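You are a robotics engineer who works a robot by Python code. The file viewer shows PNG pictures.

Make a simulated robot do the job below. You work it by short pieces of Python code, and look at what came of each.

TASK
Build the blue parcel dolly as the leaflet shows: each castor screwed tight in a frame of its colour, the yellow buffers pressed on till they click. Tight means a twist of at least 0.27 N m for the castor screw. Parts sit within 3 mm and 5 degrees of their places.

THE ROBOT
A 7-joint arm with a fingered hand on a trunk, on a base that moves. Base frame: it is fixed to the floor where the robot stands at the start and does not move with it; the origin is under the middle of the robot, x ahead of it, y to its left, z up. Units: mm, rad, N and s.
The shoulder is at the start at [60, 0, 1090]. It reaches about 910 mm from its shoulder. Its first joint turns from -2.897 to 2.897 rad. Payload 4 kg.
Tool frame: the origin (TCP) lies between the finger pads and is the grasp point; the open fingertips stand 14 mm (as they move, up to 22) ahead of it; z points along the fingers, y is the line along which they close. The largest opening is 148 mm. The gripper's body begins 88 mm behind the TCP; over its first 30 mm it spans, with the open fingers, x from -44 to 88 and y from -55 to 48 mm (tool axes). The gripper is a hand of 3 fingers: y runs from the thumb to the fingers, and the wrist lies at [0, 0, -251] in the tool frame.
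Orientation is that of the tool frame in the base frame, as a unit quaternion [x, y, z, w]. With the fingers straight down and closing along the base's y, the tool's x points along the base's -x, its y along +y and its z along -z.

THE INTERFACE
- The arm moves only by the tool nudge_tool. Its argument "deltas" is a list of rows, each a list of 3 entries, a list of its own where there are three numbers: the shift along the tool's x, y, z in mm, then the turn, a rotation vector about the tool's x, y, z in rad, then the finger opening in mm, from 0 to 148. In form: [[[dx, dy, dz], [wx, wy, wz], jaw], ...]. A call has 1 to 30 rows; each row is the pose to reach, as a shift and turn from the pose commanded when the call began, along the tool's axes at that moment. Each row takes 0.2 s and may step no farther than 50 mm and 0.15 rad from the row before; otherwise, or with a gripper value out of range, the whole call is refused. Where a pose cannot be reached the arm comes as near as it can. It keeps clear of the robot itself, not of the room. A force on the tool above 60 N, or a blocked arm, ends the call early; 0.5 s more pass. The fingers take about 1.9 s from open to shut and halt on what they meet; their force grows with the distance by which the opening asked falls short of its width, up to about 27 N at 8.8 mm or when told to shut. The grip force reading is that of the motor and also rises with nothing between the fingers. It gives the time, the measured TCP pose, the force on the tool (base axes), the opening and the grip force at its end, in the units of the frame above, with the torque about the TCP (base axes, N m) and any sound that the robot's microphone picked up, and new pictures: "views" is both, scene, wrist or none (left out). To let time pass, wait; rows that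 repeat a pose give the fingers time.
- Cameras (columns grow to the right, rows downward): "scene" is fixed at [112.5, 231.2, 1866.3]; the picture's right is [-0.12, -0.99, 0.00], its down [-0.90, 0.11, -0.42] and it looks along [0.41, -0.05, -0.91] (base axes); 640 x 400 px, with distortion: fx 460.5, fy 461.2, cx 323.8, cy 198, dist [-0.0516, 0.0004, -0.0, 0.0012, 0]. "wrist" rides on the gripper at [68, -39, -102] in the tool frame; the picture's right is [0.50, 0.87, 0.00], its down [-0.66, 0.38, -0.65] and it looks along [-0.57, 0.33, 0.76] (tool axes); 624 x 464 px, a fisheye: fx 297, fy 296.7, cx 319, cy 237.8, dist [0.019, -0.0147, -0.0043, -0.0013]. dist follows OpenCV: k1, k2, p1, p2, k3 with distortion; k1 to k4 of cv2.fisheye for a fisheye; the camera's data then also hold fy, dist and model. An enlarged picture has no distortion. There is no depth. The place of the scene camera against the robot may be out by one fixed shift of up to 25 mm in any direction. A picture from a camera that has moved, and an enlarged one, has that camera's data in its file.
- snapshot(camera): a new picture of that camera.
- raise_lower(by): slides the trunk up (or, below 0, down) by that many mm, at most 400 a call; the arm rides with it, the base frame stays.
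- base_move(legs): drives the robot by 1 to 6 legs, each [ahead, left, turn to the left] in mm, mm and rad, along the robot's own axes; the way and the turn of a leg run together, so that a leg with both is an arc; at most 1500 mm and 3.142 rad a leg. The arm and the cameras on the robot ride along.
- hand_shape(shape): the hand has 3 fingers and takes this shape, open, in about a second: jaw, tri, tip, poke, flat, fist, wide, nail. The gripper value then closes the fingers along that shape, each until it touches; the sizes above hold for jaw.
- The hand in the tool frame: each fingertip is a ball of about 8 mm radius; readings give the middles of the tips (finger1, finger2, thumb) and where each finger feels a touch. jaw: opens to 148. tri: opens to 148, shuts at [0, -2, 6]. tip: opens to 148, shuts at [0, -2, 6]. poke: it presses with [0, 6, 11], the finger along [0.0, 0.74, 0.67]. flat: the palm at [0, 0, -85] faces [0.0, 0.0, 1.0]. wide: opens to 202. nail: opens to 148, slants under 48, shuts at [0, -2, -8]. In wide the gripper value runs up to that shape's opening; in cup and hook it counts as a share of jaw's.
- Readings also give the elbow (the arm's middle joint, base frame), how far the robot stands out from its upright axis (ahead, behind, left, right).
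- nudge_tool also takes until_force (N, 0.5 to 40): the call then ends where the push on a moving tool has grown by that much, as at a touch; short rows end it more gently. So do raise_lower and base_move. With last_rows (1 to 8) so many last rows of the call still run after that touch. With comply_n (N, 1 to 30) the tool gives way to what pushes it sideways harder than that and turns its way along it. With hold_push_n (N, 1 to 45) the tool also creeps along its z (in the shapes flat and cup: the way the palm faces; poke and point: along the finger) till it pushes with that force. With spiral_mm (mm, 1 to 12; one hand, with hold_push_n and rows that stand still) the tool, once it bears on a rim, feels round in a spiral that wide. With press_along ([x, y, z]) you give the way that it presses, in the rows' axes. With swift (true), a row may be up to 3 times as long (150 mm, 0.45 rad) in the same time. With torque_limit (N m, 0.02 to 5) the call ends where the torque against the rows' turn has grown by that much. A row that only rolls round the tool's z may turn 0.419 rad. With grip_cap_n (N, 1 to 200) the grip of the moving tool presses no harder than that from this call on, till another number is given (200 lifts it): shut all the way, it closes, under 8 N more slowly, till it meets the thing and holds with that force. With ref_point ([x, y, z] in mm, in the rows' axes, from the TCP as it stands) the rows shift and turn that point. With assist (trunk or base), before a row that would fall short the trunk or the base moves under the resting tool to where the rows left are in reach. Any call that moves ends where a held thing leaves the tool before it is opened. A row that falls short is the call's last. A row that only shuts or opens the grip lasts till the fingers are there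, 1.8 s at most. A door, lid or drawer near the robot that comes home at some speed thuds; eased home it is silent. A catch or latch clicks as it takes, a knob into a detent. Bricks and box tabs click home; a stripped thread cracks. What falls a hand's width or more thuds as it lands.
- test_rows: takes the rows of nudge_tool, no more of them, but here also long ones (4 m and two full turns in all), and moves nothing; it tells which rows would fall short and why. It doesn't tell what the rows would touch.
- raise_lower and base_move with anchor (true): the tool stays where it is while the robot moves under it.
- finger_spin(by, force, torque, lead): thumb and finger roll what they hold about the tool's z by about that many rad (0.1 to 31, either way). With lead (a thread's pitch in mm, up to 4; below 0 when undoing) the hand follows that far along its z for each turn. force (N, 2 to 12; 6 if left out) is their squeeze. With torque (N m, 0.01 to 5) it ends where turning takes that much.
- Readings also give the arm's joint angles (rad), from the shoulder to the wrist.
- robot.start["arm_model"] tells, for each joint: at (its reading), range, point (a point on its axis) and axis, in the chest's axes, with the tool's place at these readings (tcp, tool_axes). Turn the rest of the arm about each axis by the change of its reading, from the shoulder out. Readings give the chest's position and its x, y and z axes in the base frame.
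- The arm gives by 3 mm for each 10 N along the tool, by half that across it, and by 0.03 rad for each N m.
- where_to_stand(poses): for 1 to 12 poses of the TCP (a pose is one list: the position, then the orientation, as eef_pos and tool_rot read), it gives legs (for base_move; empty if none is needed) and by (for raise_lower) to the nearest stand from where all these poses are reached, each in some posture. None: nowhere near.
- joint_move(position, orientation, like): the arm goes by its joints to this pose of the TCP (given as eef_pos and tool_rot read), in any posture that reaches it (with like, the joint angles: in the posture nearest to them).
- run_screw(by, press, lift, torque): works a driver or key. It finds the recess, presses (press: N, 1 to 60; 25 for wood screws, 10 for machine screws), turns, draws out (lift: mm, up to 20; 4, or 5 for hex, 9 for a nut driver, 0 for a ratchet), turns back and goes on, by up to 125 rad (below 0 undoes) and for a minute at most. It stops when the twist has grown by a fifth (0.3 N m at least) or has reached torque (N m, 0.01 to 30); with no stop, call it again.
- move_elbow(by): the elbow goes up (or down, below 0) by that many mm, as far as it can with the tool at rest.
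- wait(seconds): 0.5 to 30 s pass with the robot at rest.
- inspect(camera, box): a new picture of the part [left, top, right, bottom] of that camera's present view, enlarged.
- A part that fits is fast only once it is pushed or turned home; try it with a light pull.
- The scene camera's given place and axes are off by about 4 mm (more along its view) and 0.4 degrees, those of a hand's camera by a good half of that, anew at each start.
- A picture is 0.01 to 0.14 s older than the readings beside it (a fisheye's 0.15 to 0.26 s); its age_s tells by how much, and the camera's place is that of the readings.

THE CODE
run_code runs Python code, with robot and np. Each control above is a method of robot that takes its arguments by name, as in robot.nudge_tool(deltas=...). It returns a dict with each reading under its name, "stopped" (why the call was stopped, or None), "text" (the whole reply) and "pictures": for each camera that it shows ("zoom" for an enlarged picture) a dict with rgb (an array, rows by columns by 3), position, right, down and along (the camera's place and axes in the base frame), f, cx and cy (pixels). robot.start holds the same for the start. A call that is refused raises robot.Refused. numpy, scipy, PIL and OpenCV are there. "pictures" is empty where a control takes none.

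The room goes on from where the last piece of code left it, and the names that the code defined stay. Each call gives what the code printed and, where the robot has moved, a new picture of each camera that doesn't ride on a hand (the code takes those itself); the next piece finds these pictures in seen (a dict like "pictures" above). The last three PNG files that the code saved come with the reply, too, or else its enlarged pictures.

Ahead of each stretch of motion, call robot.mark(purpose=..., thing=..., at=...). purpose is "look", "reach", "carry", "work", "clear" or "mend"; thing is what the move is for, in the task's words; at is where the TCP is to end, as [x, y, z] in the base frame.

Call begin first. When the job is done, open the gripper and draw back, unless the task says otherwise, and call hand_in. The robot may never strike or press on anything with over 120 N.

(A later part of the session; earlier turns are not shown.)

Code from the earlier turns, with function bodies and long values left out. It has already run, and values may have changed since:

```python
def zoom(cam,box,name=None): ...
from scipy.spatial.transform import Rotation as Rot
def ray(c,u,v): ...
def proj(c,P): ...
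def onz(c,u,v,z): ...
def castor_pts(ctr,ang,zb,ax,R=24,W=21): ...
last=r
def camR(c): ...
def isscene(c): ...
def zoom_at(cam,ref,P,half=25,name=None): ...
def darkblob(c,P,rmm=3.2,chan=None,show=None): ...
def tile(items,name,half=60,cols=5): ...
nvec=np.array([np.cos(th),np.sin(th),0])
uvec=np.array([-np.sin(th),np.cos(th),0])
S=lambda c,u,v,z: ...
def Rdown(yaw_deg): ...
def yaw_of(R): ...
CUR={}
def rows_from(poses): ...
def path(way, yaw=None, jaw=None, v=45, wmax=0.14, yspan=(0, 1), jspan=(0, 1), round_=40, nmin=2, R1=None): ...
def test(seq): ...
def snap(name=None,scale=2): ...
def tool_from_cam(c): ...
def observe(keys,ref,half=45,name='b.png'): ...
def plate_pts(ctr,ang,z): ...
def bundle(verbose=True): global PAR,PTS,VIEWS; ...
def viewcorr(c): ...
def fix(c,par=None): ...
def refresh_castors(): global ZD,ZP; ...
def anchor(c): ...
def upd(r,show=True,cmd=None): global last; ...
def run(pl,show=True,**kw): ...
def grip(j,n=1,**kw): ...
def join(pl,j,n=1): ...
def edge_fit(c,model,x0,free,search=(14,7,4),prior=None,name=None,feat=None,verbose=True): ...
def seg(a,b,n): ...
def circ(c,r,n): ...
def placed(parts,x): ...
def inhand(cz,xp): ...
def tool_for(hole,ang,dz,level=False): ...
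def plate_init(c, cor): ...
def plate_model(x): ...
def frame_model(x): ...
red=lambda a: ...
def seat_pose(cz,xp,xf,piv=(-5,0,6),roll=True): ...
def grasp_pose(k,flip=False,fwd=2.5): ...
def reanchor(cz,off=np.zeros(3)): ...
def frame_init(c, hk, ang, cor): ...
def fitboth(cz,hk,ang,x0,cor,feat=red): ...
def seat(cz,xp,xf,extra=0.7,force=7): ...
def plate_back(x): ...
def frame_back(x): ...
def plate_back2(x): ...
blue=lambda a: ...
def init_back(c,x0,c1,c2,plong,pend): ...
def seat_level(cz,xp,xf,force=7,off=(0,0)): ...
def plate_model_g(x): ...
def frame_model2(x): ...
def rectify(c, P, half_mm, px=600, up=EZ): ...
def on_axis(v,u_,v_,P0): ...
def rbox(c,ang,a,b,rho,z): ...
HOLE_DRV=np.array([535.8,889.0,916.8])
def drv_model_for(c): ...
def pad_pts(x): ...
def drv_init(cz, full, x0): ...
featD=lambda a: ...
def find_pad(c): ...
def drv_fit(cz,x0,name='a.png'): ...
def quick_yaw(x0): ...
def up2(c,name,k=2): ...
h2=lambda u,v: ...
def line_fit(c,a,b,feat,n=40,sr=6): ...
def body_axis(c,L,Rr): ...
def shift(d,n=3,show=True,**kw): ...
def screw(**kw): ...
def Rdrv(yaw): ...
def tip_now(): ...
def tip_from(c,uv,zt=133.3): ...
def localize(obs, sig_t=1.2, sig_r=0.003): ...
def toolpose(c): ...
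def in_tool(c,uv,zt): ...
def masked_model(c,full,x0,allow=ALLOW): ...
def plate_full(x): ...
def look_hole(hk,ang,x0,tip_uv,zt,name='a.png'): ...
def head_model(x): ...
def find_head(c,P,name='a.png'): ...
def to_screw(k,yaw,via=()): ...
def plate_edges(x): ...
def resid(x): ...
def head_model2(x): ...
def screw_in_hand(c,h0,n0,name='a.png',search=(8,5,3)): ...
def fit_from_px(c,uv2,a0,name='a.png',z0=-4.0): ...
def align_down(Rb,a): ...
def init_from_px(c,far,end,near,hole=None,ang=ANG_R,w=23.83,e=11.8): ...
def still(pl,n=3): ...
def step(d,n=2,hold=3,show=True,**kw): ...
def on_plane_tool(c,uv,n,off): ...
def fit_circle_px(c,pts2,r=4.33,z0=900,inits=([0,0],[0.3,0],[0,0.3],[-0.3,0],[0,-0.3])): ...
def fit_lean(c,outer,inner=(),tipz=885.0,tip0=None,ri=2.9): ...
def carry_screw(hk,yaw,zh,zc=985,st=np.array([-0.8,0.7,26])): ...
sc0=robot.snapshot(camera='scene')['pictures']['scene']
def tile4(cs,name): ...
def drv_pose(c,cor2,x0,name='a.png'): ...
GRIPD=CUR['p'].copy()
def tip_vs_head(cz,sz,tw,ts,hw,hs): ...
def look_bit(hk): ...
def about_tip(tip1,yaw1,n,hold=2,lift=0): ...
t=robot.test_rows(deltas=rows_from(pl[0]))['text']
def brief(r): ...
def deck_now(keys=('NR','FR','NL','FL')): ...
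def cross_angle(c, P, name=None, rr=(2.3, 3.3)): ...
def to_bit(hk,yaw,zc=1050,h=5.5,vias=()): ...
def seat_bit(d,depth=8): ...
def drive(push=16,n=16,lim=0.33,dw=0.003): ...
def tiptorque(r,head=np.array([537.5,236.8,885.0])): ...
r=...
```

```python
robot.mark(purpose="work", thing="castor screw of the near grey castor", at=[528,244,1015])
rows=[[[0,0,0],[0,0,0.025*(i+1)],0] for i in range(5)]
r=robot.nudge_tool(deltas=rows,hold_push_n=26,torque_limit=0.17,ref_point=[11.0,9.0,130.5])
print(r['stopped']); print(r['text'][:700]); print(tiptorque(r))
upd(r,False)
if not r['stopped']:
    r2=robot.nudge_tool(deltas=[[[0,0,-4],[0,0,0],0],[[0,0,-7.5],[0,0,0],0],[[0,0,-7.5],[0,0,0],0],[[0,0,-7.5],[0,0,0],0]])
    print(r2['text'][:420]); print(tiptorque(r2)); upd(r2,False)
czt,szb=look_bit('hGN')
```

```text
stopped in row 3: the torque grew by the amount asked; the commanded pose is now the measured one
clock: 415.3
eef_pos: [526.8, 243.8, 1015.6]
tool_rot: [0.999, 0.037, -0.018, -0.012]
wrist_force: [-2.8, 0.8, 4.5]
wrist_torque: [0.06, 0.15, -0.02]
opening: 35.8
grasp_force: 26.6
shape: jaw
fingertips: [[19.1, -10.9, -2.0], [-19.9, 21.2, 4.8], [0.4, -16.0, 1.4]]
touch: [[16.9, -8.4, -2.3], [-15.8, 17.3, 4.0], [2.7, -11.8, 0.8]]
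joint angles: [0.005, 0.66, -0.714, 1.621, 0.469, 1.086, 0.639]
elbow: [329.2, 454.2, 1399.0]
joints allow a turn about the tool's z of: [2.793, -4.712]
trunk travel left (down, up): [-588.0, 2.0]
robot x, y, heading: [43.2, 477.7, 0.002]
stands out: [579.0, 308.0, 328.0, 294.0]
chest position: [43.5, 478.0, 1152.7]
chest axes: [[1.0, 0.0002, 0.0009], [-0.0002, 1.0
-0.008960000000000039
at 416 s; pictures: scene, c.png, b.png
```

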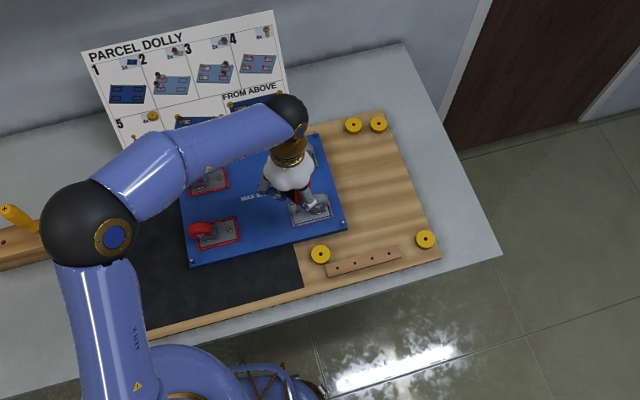

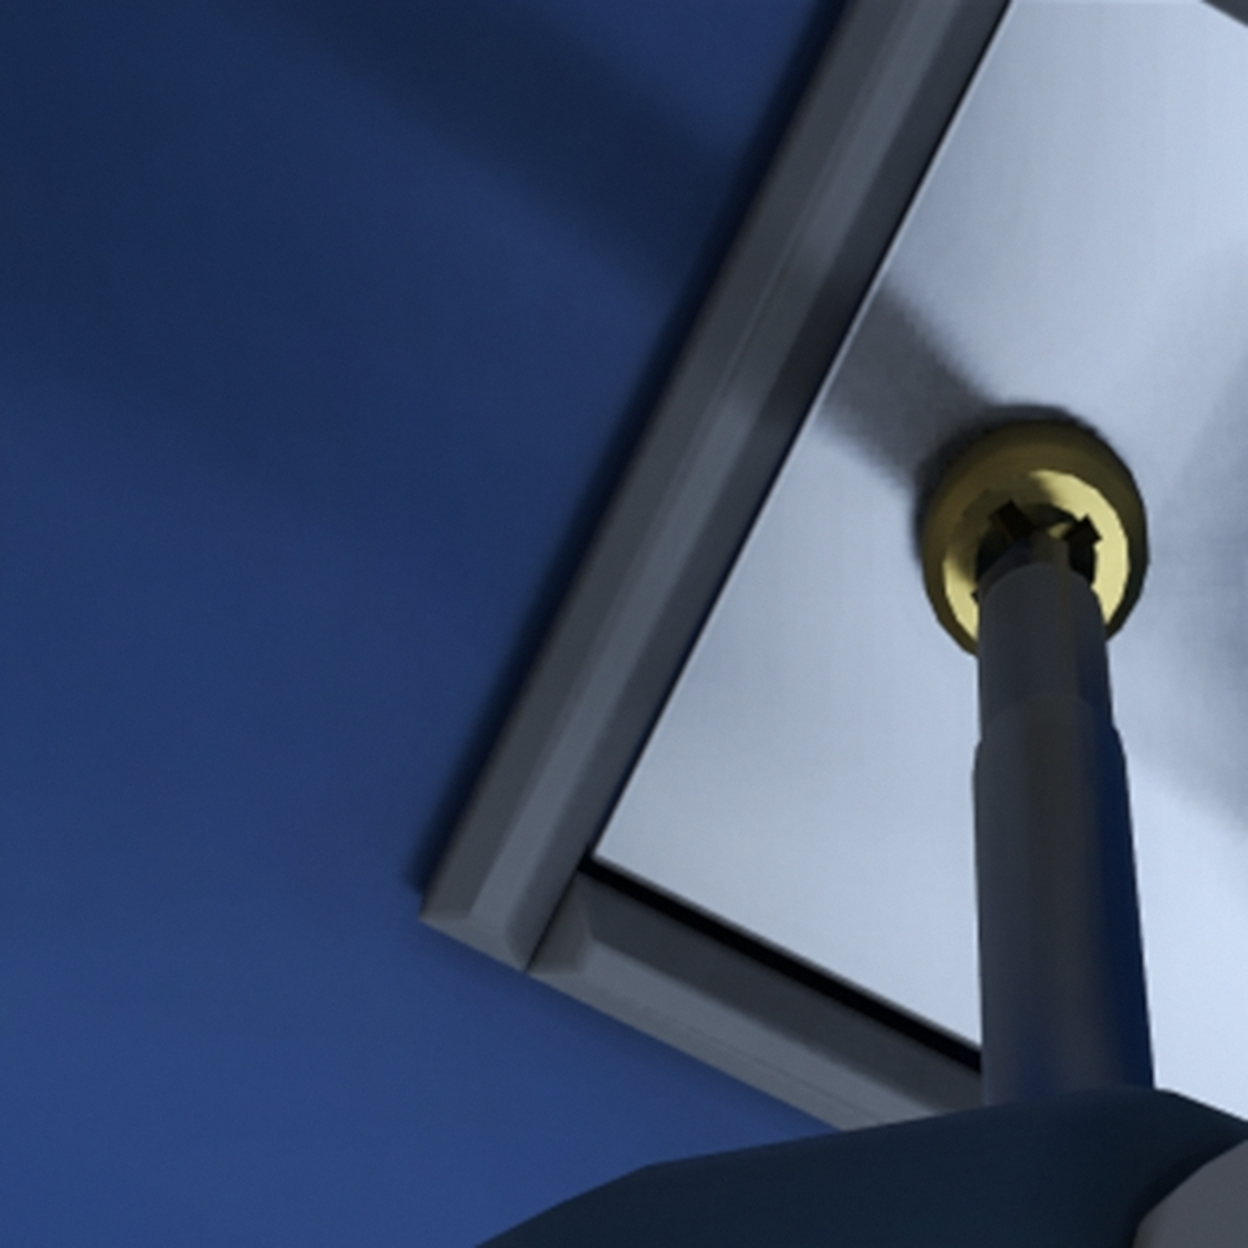

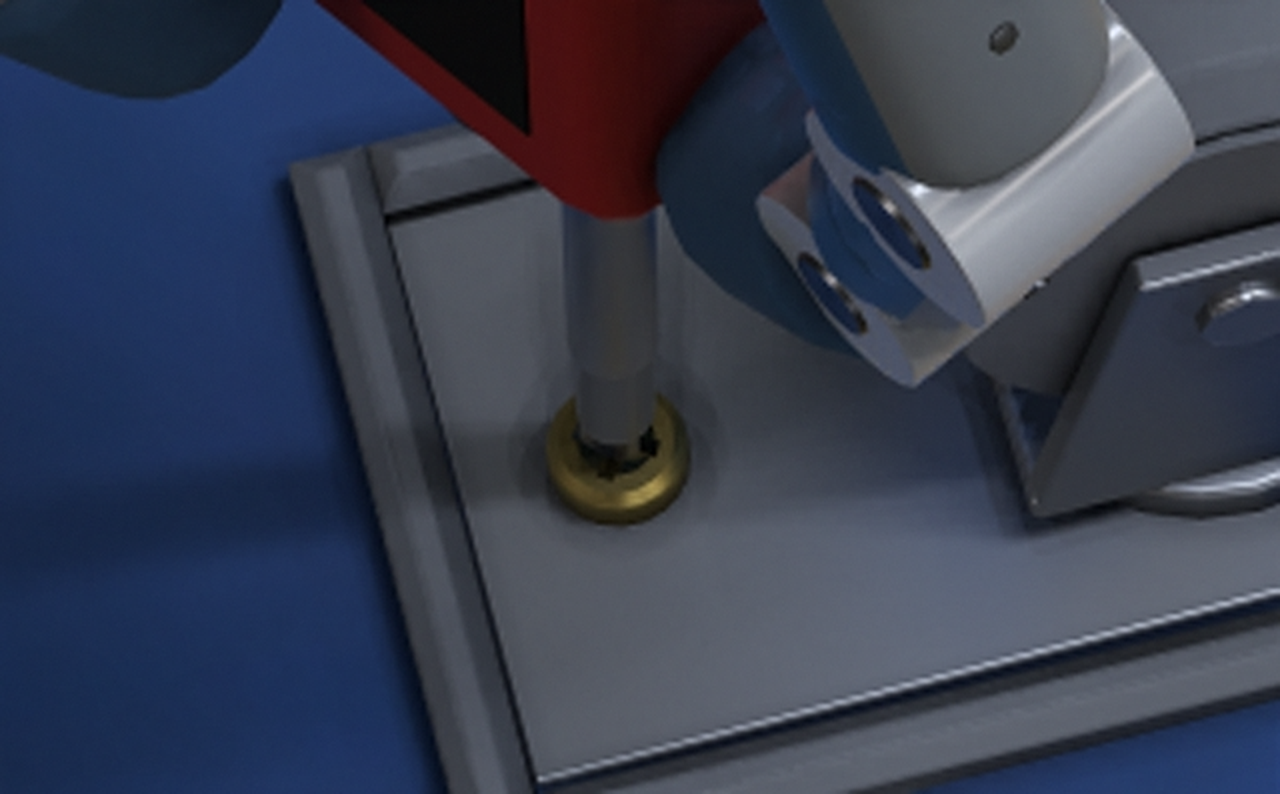

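```python
robot.mark(purpose="work", thing="castor screw of the near grey castor", at=[527,244,1015])
r=robot.nudge_tool(deltas=[[[0,0,-2.2],[0,0,0],0]]*3)
print(r['text'][:330]); t0=tiptorque(r); print('base',t0); upd(r,False)
if abs(t0)<0.08:
    rows=[[[0,0,0],[0,0,0.025*(i+1)],0] for i in range(5)]
    r=robot.nudge_tool(deltas=rows,hold_push_n=26,torque_limit=0.30,ref_point=[11.0,9.0,130.5])
    print(r['stopped']); print(r['text'][:500]); print(tiptorque(r))
    upd(r,False)
    if not r['stopped']:
        r2=robot.nudge_tool(deltas=[[[0,0,-4],[0,0,0],0],[[0,0,-8],[0,0,0],0],[[0,0,-8],[0,0,0],0],[[0,0,-8],[0,0,0],0]])
        print(r2['text'][:420]); print(tiptorque(r2)); upd(r2,False)
czt,szb=look_bit('hGN')
```

```text
clock: 417.2
eef_pos: [526.7, 244.0, 1015.9]
tool_rot: [0.999, 0.034, -0.018, -0.013]
wrist_force: [-2.1, 1.2, 0.2]
mean force: [-2.58, 0.52, 0.7]
wrist_torque: [0.12, 0.31, -0.01]
opening: 36.0
grasp_force: 26.9
shape: jaw
fingertips: [[19.1, -10.9, -2.0], [-19.9, 21.2, 4.8], [0.4, -16.0, 1.4]]
touch: [[15.6, -8.2, -2.5], [-16.
base 0.0029599999999999956
stopped in row 4: the torque grew by the amount asked; the commanded pose is now the measured one
clock: 418.4
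eef_pos: [525.9, 246.6, 1016.4]
tool_rot: [1.0, 0.017, -0.017, -0.01]
wrist_force: [-2.0, 0.1, 5.1]
wrist_torque: [0.06, 0.17, 0.08]
opening: 36.0
grasp_force: 27.3
shape: jaw
fingertips: [[18.9, -11.9, -3.0], [-19.9, 21.2, 4.8], [0.4, -16.0, 1.4]]
touch: [[15.6, -8.7, -2.1], [-16.0, 17.9, 3.6], [3.4, -11.7, 0.9]]
joint angles: [-0.003, 0.658, -0.723, 1.63, 0.473, 1.084, 0.679]
elbow: [330.7, 454.9, 1401.3]
joints allow a turn about the tool's z of: [2.793, -4.712]
trunk travel left
0.09843999999999997
at 419 s; pictures: scene, c.png, b.png
```

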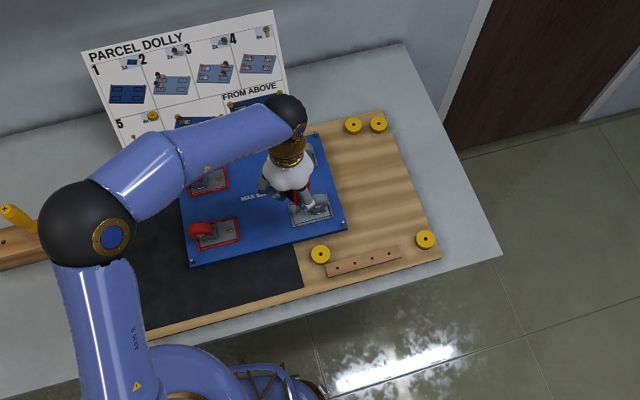

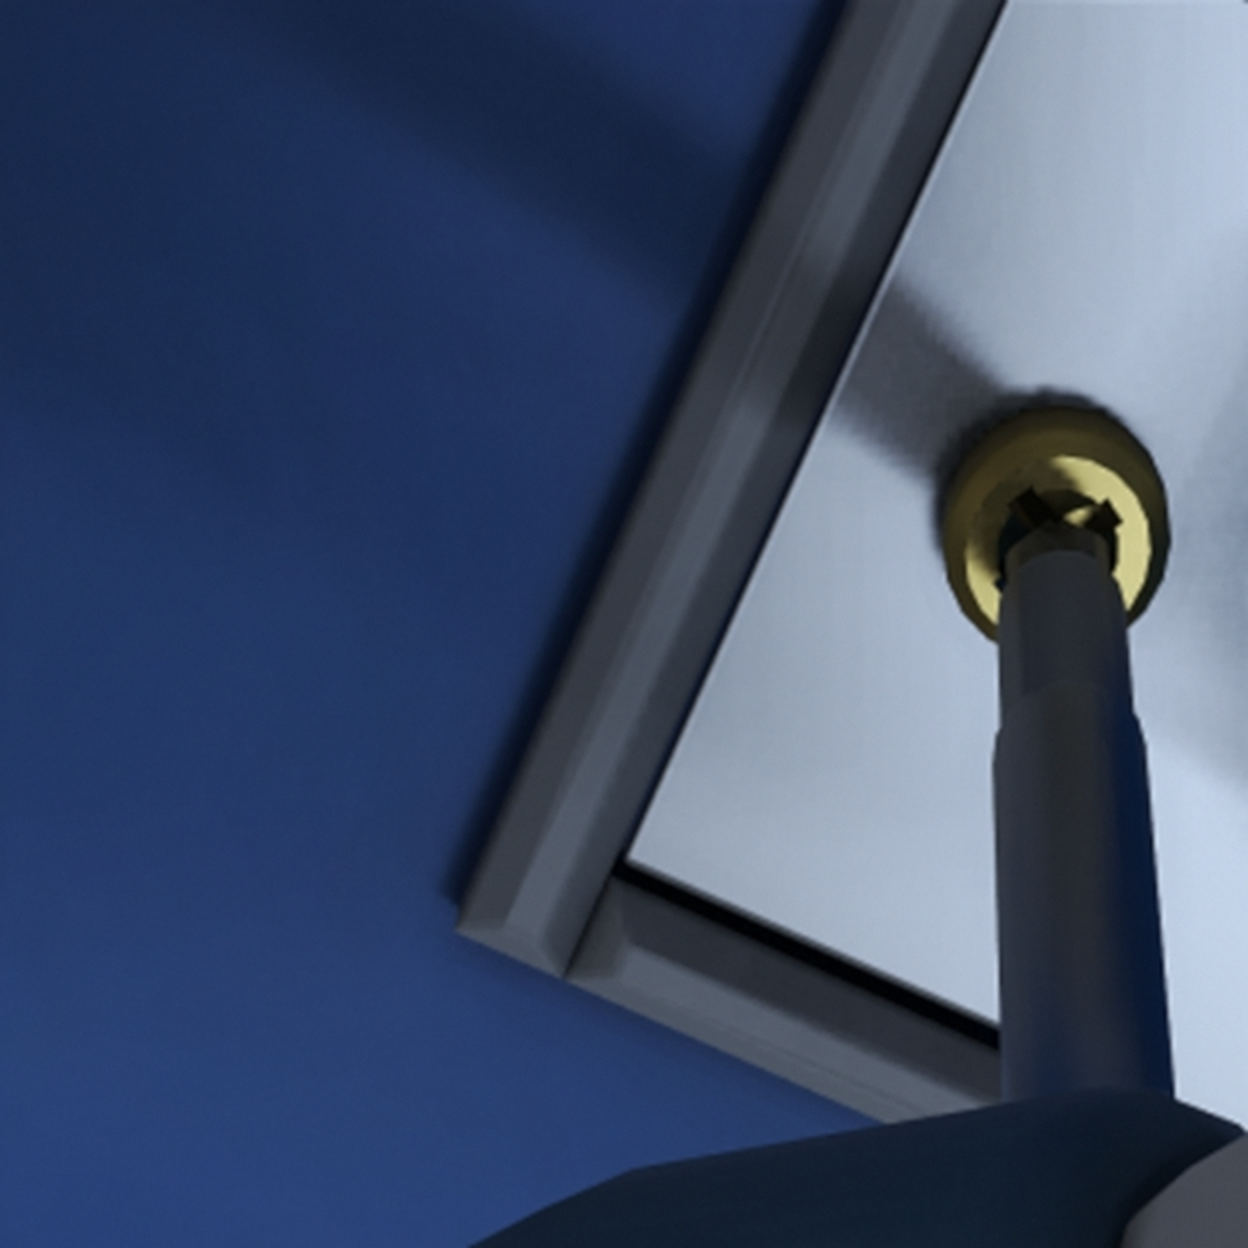

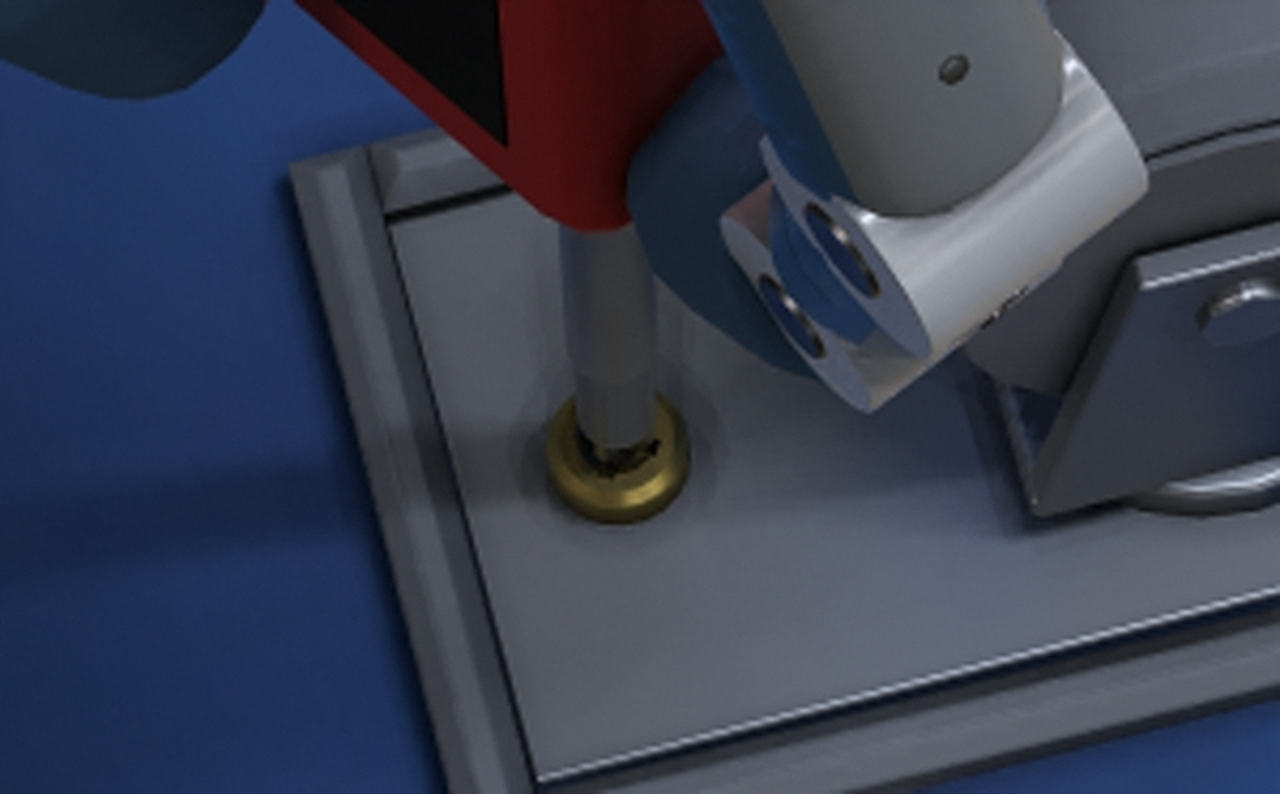

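```python
print(szb.keys() if hasattr(szb,'keys') else type(szb), szb['rgb'].shape)
a=onz(ray(szb,*h2(295,0)),940) if False else None
import dis
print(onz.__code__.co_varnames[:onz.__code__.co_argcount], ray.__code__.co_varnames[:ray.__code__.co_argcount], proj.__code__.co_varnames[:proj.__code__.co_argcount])
print(CUR)
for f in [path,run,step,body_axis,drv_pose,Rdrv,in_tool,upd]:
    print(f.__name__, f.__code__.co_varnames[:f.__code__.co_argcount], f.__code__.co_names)
```

```text
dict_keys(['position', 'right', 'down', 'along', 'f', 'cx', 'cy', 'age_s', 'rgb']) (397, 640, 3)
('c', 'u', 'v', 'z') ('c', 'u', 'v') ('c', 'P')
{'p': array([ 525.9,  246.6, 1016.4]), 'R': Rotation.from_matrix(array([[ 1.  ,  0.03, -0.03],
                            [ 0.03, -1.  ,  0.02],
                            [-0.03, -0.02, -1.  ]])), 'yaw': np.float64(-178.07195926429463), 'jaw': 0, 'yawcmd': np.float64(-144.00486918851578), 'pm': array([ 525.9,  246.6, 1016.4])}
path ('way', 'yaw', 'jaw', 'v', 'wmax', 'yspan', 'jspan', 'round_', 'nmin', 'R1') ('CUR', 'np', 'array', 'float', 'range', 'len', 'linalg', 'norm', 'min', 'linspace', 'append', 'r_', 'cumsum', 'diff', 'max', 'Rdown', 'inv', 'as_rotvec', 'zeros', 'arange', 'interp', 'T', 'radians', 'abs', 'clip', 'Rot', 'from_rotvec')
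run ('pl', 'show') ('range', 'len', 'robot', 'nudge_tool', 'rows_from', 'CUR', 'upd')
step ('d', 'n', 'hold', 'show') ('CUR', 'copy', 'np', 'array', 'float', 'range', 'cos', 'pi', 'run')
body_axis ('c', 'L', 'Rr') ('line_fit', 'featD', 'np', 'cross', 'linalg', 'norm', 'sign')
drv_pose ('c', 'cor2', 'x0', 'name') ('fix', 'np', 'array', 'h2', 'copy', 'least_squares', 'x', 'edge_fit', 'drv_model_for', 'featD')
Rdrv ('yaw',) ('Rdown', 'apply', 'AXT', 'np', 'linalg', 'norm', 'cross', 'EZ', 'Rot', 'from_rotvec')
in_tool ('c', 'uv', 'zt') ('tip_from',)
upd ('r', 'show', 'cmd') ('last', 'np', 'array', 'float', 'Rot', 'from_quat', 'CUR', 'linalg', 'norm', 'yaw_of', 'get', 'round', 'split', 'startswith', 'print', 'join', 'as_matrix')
at 419 s; pictures: none, as the robot has not moved
```

```python
a=onz(szb,*h2(295,0),940); b=onz(szb,*h2(545,210),940)
d=b-a; print('edge heading',np.degrees(np.arctan2(d[1],d[0])))
robot.mark(purpose="carry", thing="power driver, back to its block", at=[536,889,990])
r=step([0,0,22],n=4,hold=3)
print(r['fingertips'],r['touch'],r['opening'])
c=snap('w.png')
czb=zoom('wrist',[250,90,450,400],'zb.png')
```

```text
edge heading -138.51046875084185
clock: 420.7
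eef_pos: [528.0, 245.0, 1037.5]
wrist_force: [0.0, -0.1, -2.8]
mean force: [-0.23, -0.04, -3.28]
wrist_torque: [0.06, 0.06, 0.02]
opening: 35.3
grasp_force: 26.7
fingertips: [[20.1, -10.8, -2.0], [-18.9, 22.1, 4.7], [0.1, -14.9, 1.2]]
touch: [[16.2, -7.9, -2.1], [-16.2, 19.0, 3.7], [2.7, -11.3, 0.1]]
joint angles: [-0.012, 0.627, -0.737, 1.611, 0.452, 1.121, 0.696]
yaw meas -178.41 tilt [-1.73  1.12] meas-cmd [ 2.1 -1.6 -0.9] stopped None
[[20.1, -10.8, -2.0], [-18.9, 22.1, 4.7], [0.1, -14.9, 1.2]] [[16.2, -7.9, -2.1], [-16.2, 19.0, 3.7], [2.7, -11.3, 0.1]] 35.3
at 421 s; pictures: scene, w.png, zb.png
```

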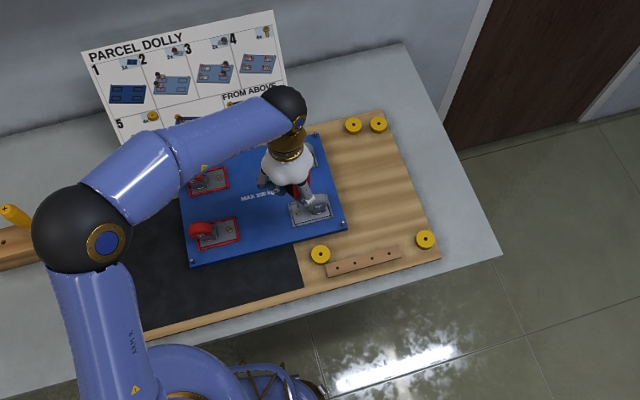

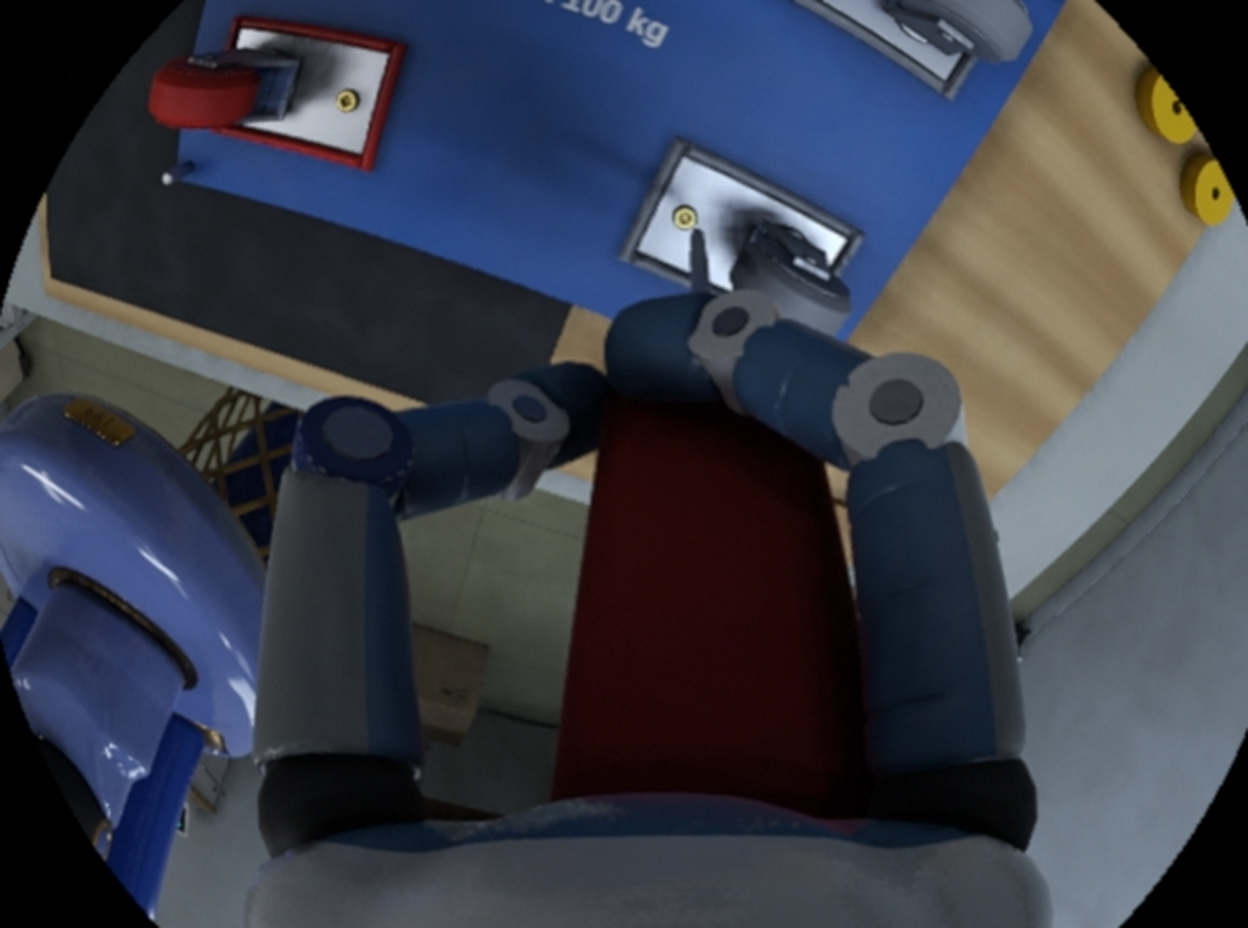

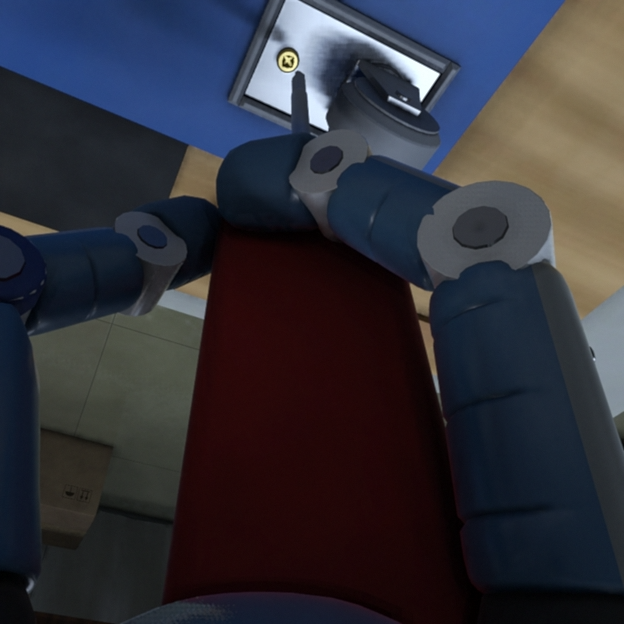

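```python
import dis
dis.dis(body_axis)
czb=zoom('wrist',[250,140,450,400],'zb.png')
czt=zoom('wrist',[325,100,375,160],'zt.png')
Ptip=CUR['pm']+CUR['R'].apply([14,11,100])
sz=zoom_at('scene',sc0,Ptip,30,'zs.png')
```

```text
17           RESUME                   0

 18           LOAD_GLOBAL              1 (line_fit + NULL)
              LOAD_FAST                0 (c)
              BUILD_LIST               1
              LOAD_FAST                1 (L)
              LIST_EXTEND              1
              LOAD_GLOBAL              2 (featD)
              LIST_APPEND              1
              CALL_INTRINSIC_1         6 (INTRINSIC_LIST_TO_TUPLE)
              CALL_FUNCTION_EX         0
              STORE_FAST               3 (nL)
              LOAD_GLOBAL              1 (line_fit + NULL)
              LOAD_FAST                0 (c)
              BUILD_LIST               1
              LOAD_FAST                2 (Rr)
              LIST_EXTEND              1
              LOAD_GLOBAL              2 (featD)
              LIST_APPEND              1
              CALL_INTRINSIC_1         6 (INTRINSIC_LIST_TO_TUPLE)
              CALL_FUNCTION_EX         0
              STORE_FAST               4 (nR)
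              LOAD_GLOBAL              4 (np)
              LOAD_ATTR                7 (cross + NULL|self)
              LOAD_FAST_LOAD_FAST     52 (nL, nR)
              CALL                     2
              STORE_FAST_LOAD_FAST    85 (d, d)
              LOAD_GLOBAL              4 (np)
              LOAD_ATTR                8 (linalg)
              LOAD_ATTR               11 (norm + NULL|self)
              LOAD_FAST                5 (d)
              CALL                     1
              BINARY_OP               24 (/=)
              STORE_FAST_LOAD_FAST    85 (d, d)
              LOAD_GLOBAL              4 (np)
              LOAD_ATTR               13 (sign + NULL|self)
              LOAD_FAST                5 (d)
              LOAD_CONST               1 (2)
              BINARY_SUBSCR
              UNARY_NEGATIVE
              CALL                     1
              BINARY_OP                5 (*)
              LOAD_FAST_LOAD_FAST     52 (nL, nR)
              BUILD_TUPLE              3
              RETURN_VALUE
at 421 s; pictures: zb.png, zt.png, zs.png
```

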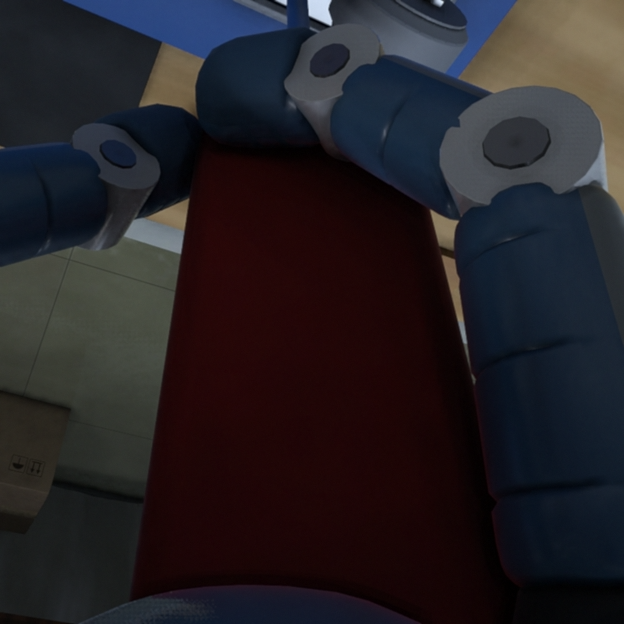

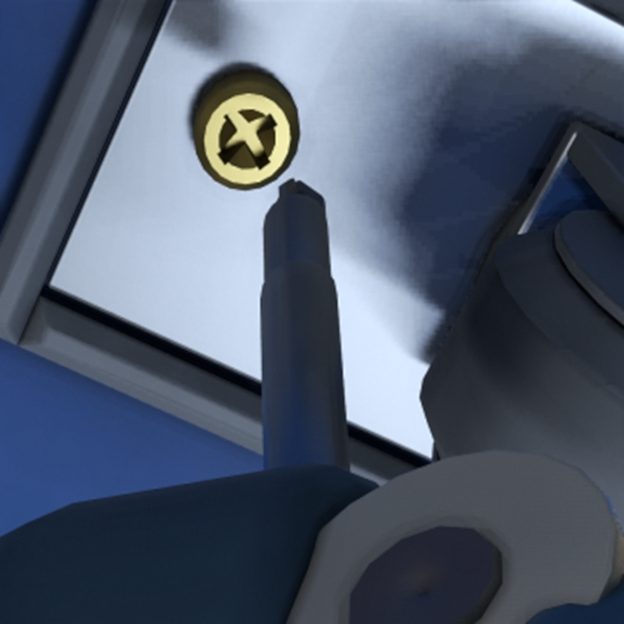

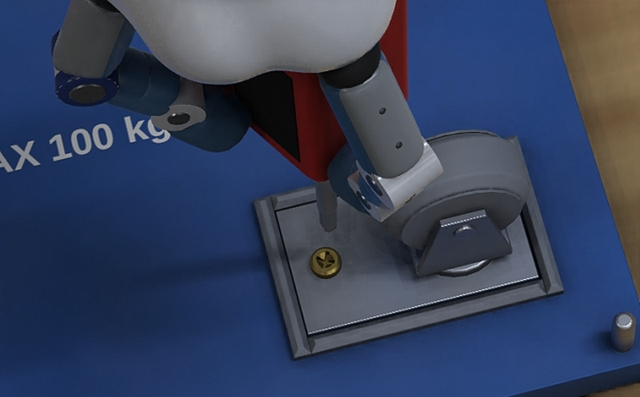

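```python
print(czb['rgb'].shape, czt['rgb'].shape)
d,nL,nR=body_axis(czb,[(194,190),(140,550)],[(431,215),(467,365)])
Rm=Rot.from_quat(last['tool_rot']) if isinstance(last,dict) else None
print('axis base',d,'tool',Rm.inv().apply(d))
SEn=in_tool(czt,(295,224),123.5); print('SE',SEn)
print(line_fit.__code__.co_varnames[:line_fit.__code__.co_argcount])
print(HOLE_DRV,GRIPD)
```

```text
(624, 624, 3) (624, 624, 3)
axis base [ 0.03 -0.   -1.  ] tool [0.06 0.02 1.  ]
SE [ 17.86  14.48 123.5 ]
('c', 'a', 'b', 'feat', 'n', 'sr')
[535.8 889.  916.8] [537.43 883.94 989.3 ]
at 421 s; pictures: none, as the robot has not moved
```

```python
AXT=np.array([0.047,0.022,1.0]); AXT/=np.linalg.norm(AXT)
TIP=SEn+7*AXT
R1=Rdrv(-205)
hover=HOLE_DRV+np.array([0,0,16])-R1.apply(TIP)
W2=nvec*570+uvec*770; W2[2]=1100
pl=path([[527,252,1090],[515,330,1104],W2,hover],yaw=-205,v=40,R1=R1,round_=50)
pl=still(pl,3)
print(len(pl),hover)
rows=rows_from(pl) if rows_from.__code__.co_argcount==1 else None
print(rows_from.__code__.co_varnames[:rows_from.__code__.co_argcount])
t=robot.test_rows(deltas=rows[:30]); print(t['text'])
for q in pl[::3]: print(np.round(q[0],0))
```

```text
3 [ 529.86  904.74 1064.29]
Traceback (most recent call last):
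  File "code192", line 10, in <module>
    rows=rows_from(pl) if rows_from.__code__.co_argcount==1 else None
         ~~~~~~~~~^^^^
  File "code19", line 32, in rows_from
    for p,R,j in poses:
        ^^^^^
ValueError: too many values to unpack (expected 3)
at 421 s; pictures: none, as the robot has not moved
```

```python
print(len(pl[0]),pl[1:])
rows=rows_from(pl[0])
t=robot.test_rows(deltas=rows[:30]); print(t['text'])
for q in pl[0][::2]: print(np.round(q[0],0), q[2])
```

```text
27 (-205, 0)
every row is in reach
fingertips at the last pose, as now bent (base frame): [[560.0, 905.0, 1064.0], [510.0, 892.0, 1058.0], [544.0, 918.0, 1062.0]]
[ 526.  247. 1042.] 0.0
[ 526.  254. 1074.] 0.0
[ 518.  309. 1100.] 0.0
[ 507.  386. 1104.] 0.0
[ 497.  462. 1103.] 0.0
[ 487.  539. 1102.] 0.0
[ 476.  616. 1102.] 0.0
[ 466.  692. 1101.] 0.0
[ 455.  769. 1101.] 0.0
[ 457.  845. 1095.] 0.0
[ 501.  886. 1076.] 0.0
[ 527.  903. 1066.] 0.0
[ 530.  905. 1064.] 0.0
[ 530.  905. 1064.] 0.0
at 421 s; pictures: scene
```

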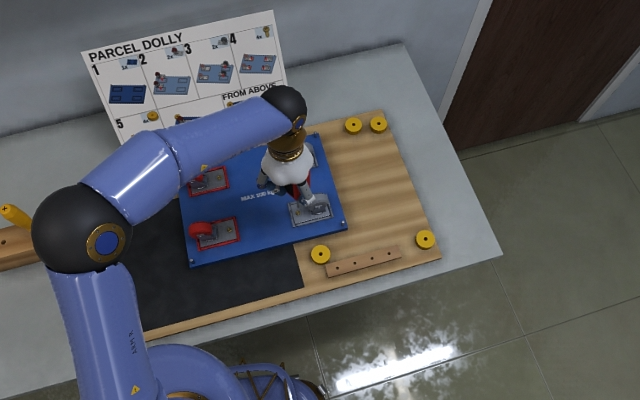

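```python
robot.mark(purpose="carry", thing="power driver, back to its block", at=[530,905,990])
r=run(pl)
print(r['fingertips'],r['opening'])
c=snap('w.png')
czt=zoom('wrist',[310,80,390,160],'zt.png')
sz=zoom('scene',[0,170,96,290],'zs.png')
```

```text
clock: 426.4
eef_pos: [536.0, 904.1, 1064.0]
wrist_force: [0.4, -0.8, -3.0]
mean force: [-0.07, -0.21, -3.15]
wrist_torque: [0.04, -0.03, 0.01]
opening: 34.9
grasp_force: 26.7
fingertips: [[18.7, -11.0, -2.9], [-18.7, 21.7, 4.0], [0.3, -14.2, 0.6]]
touch: [[15.9, -9.4, -1.9], [-15.0, 19.3, 3.5], [2.9, -9.9, 0.2]]
joint angles: [-0.99, 0.927, -0.559, 0.888, 0.494, 1.429, 2.566]
yaw meas 154.65 tilt [-1.86  2.18] meas-cmd [ 6.14 -0.64 -0.29] stopped None
[[18.7, -11.0, -2.9], [-18.7, 21.7, 4.0], [0.3, -14.2, 0.6]] 34.9
at 426 s; pictures: scene, w.png, zt.png, zs.png
```

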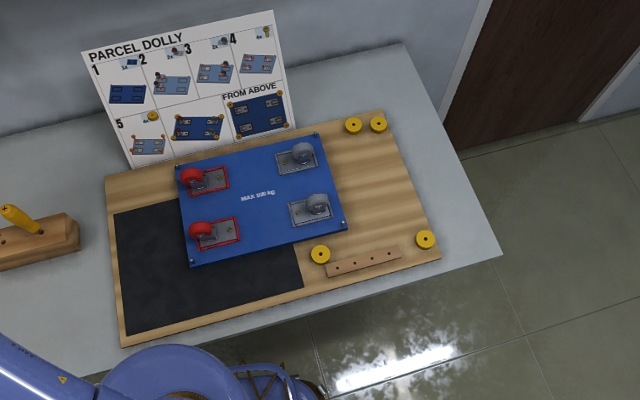

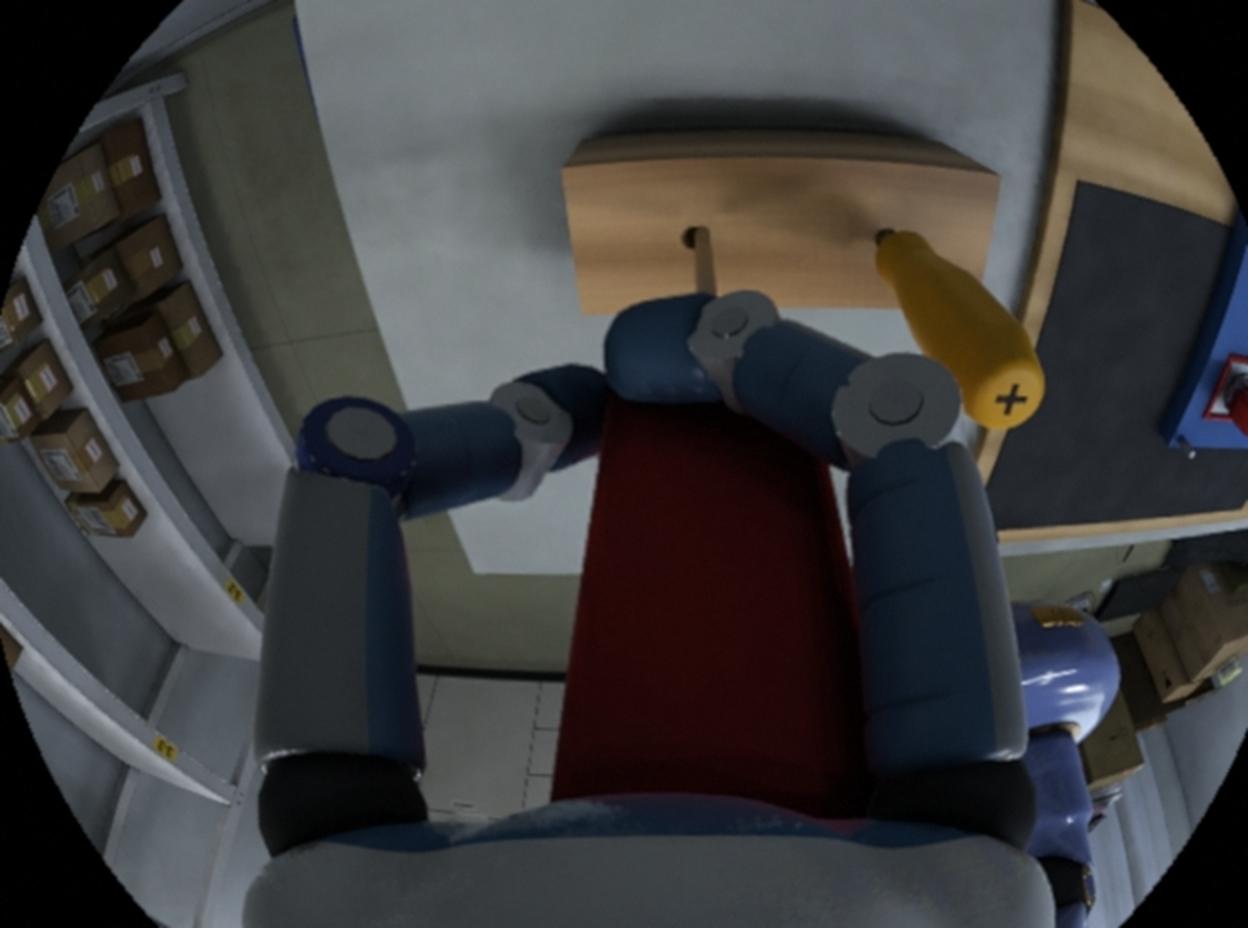

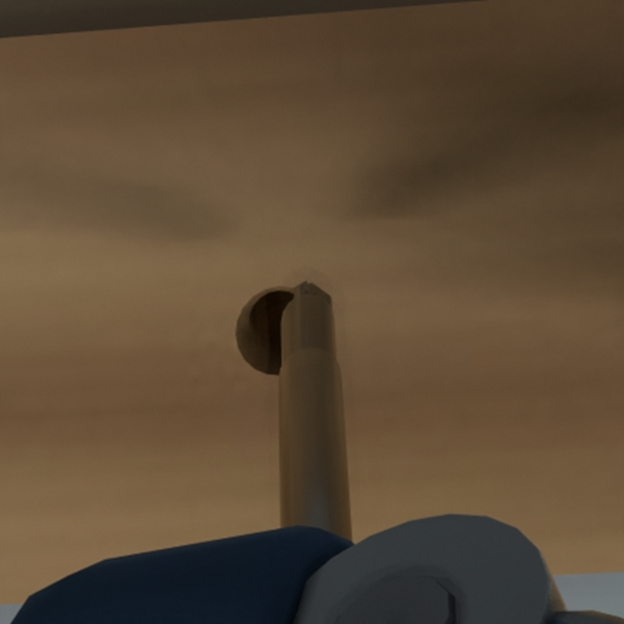

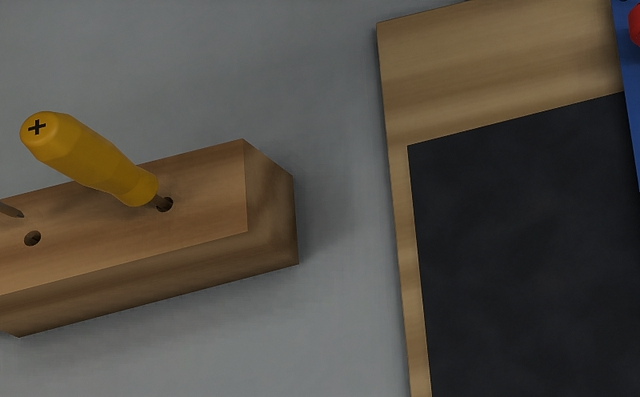

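```python
H=onz(czt,280.5,330.5,916.8); print('hole',H, 'dia',np.linalg.norm(onz(czt,236.5,332,916.8)-H)*2)
SEn=in_tool(czt,(307.5,314),123.5); print('SE',SEn)
Rm=Rot.from_quat(last['tool_rot']); pm=np.array(last['eef_pos'])
TIP=SEn+7*AXT; tipb=pm+Rm.apply(TIP); print('tip',tipb,'axis',Rm.apply(AXT))
Hs=onz(sz,32.5,238,916.8); Ts=onz(sz,23,216,tipb[2]); print(Hs,Ts,Ts-Hs, 'wrist',tipb-H)
czb=zoom('wrist',[250,140,450,400],'zb.png')
d,nL,nR=body_axis(czb,[(194,190),(140,550)],[(431,215),(467,365)])
print('axis base',d,'tool',Rm.inv().apply(d))
```

```text
hole [534.54 885.76 916.8 ] dia 11.08810738626153
SE [ 20.25  15.44 123.5 ]
tip [543.68 886.19 932.41] axis [ 0. -0. -1.]
[518.58 904.67 916.8 ] [528.55 902.69 932.41] [ 9.97 -1.98 15.61] wrist [ 9.14  0.43 15.61]
axis base [ 0.04 -0.02 -1.  ] tool [0.09 0.02 1.  ]
at 426 s; pictures: zb.png
```

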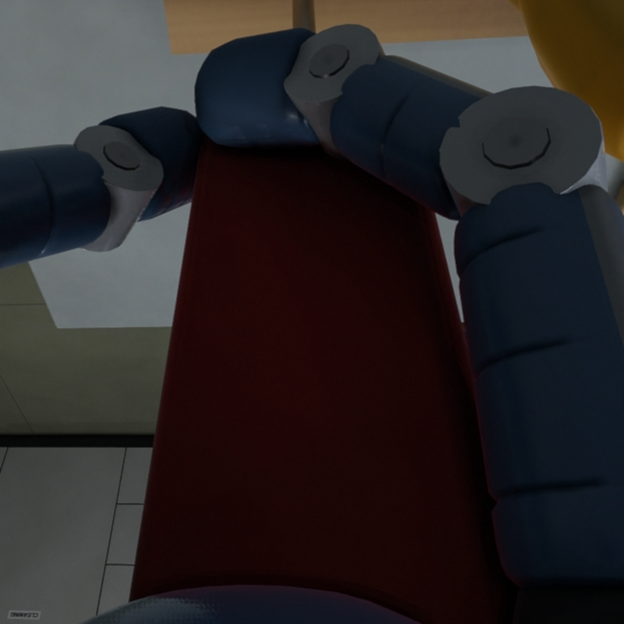

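```python
AXT=np.array([0.055,0.027,1.0]); AXT/=np.linalg.norm(AXT)
TIP=SEn+7*AXT
R1=Rdrv(-205)
Rc=CUR['R']
# keep tip motion = -offset
dtip=np.array([-9.3,0.5,-11.5])
p1=CUR['p']+Rc.apply(TIP)+dtip-R1.apply(TIP)
pl=still(path([p1],yaw=-205,v=8,R1=R1),3)
r=run(pl)
def drv_look():
    global czt,sz
    czt=zoom('wrist',[310,80,390,160],'zt.png')
    sz=zoom('scene',[0,215,48,265],'zs.png')
drv_look()
```

```text
clock: 427.5
eef_pos: [527.3, 902.9, 1052.2]
wrist_force: [0.4, 0.3, -3.7]
mean force: [-0.44, 0.06, -3.09]
wrist_torque: [0.04, 0.01, 0.0]
opening: 34.9
grasp_force: 26.9
fingertips: [[18.7, -11.0, -2.9], [-18.7, 21.7, 4.0], [0.3, -14.2, 0.6]]
touch: [[16.0, -9.7, -1.8], [-15.0, 18.9, 4.0], [3.1, -10.1, -0.2]]
joint angles: [-1.021, 0.894, -0.557, 0.993, 0.496, 1.358, 2.55]
yaw meas 154.64 tilt [-1.85  2.76] meas-cmd [-0.05 -0.37 -0.51] stopped None
at 428 s; pictures: scene, zt.png, zs.png
```

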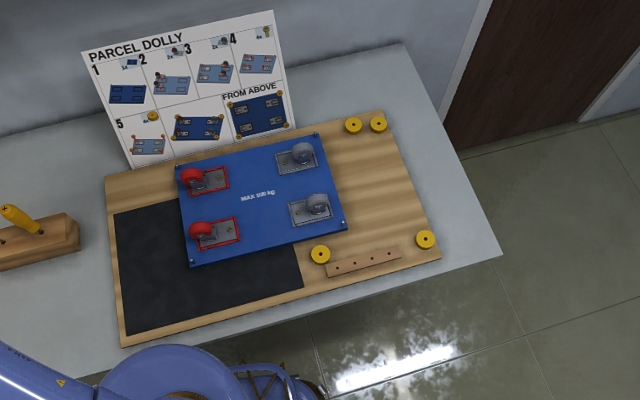

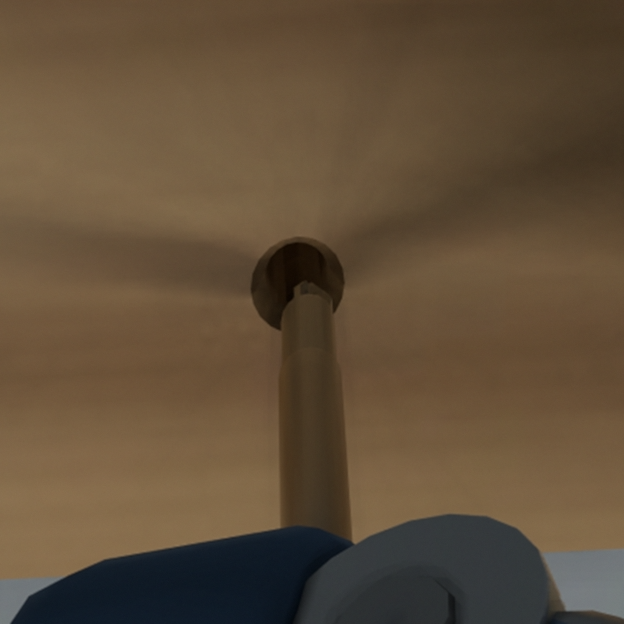

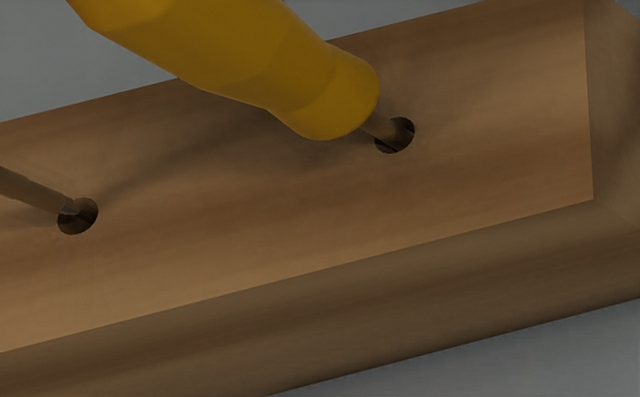

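```python
H=onz(czt,298,285,916.8); 
SEn=in_tool(czt,(307.5,314),123.5)
Rm=Rot.from_quat(last['tool_rot']); pm=np.array(last['eef_pos'])
TIP=SEn+7*AXT; tipb=pm+Rm.apply(TIP); print('hole',H,'tip',tipb,tipb-H,'axis',Rm.apply(AXT), CUR['p'],pm)
Hs=onz(sz,77.5,216,916.8); Ts=onz(sz,79,212,tipb[2]); print(Ts-Hs)
```

```text
hole [532.73 885.72 916.8 ] tip [535.05 886.29 920.44] [2.32 0.56 3.64] axis [ 0.01  0.   -1.  ] [ 527.35  903.27 1052.71] [ 527.3  902.9 1052.2]
[-0.39 -2.79  3.64]
at 428 s; pictures: none, as the robot has not moved
```

```python
robot.mark(purpose="carry", thing="power driver, into its hole in the block", at=[526,903,990])
Rc=CUR['R']
dl=Rc.inv().apply([-1.3,0.2,0])
rows=[[[float(a) for a in dl],[0,0,0],0]]*20
r=robot.nudge_tool(deltas=rows,hold_push_n=5.5,press_along=[float(a) for a in AXT])
print(r['stopped']); print(r['text'][:450]); upd(r,False)
c=snap('w.png')
sz=zoom('scene',[0,170,96,290],'zs.png')
```

```text
None
clock: 432.0
eef_pos: [527.3, 903.4, 1014.7]
tool_rot: [0.975, -0.218, -0.023, -0.021]
wrist_force: [2.5, 1.2, -0.7]
mean force: [0.88, 0.17, -2.93]
wrist_torque: [0.07, -0.15, 0.03]
opening: 34.1
grasp_force: 27.2
shape: jaw
fingertips: [[18.7, -11.0, -2.9], [-17.6, 21.8, 3.7], [0.3, -14.2, 0.6]]
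touch: [[16.2, -9.6, -0.4], [-15.1, 19.3, 4.2], [2.9, -9.7, 0.3]]
joint angles: [-1.023, 0.925, -0.539, 1.056, 0.51, 1.271, 2.527]
elbow: [269.5, 713.8
at 432 s; pictures: scene, w.png, zs.png
```

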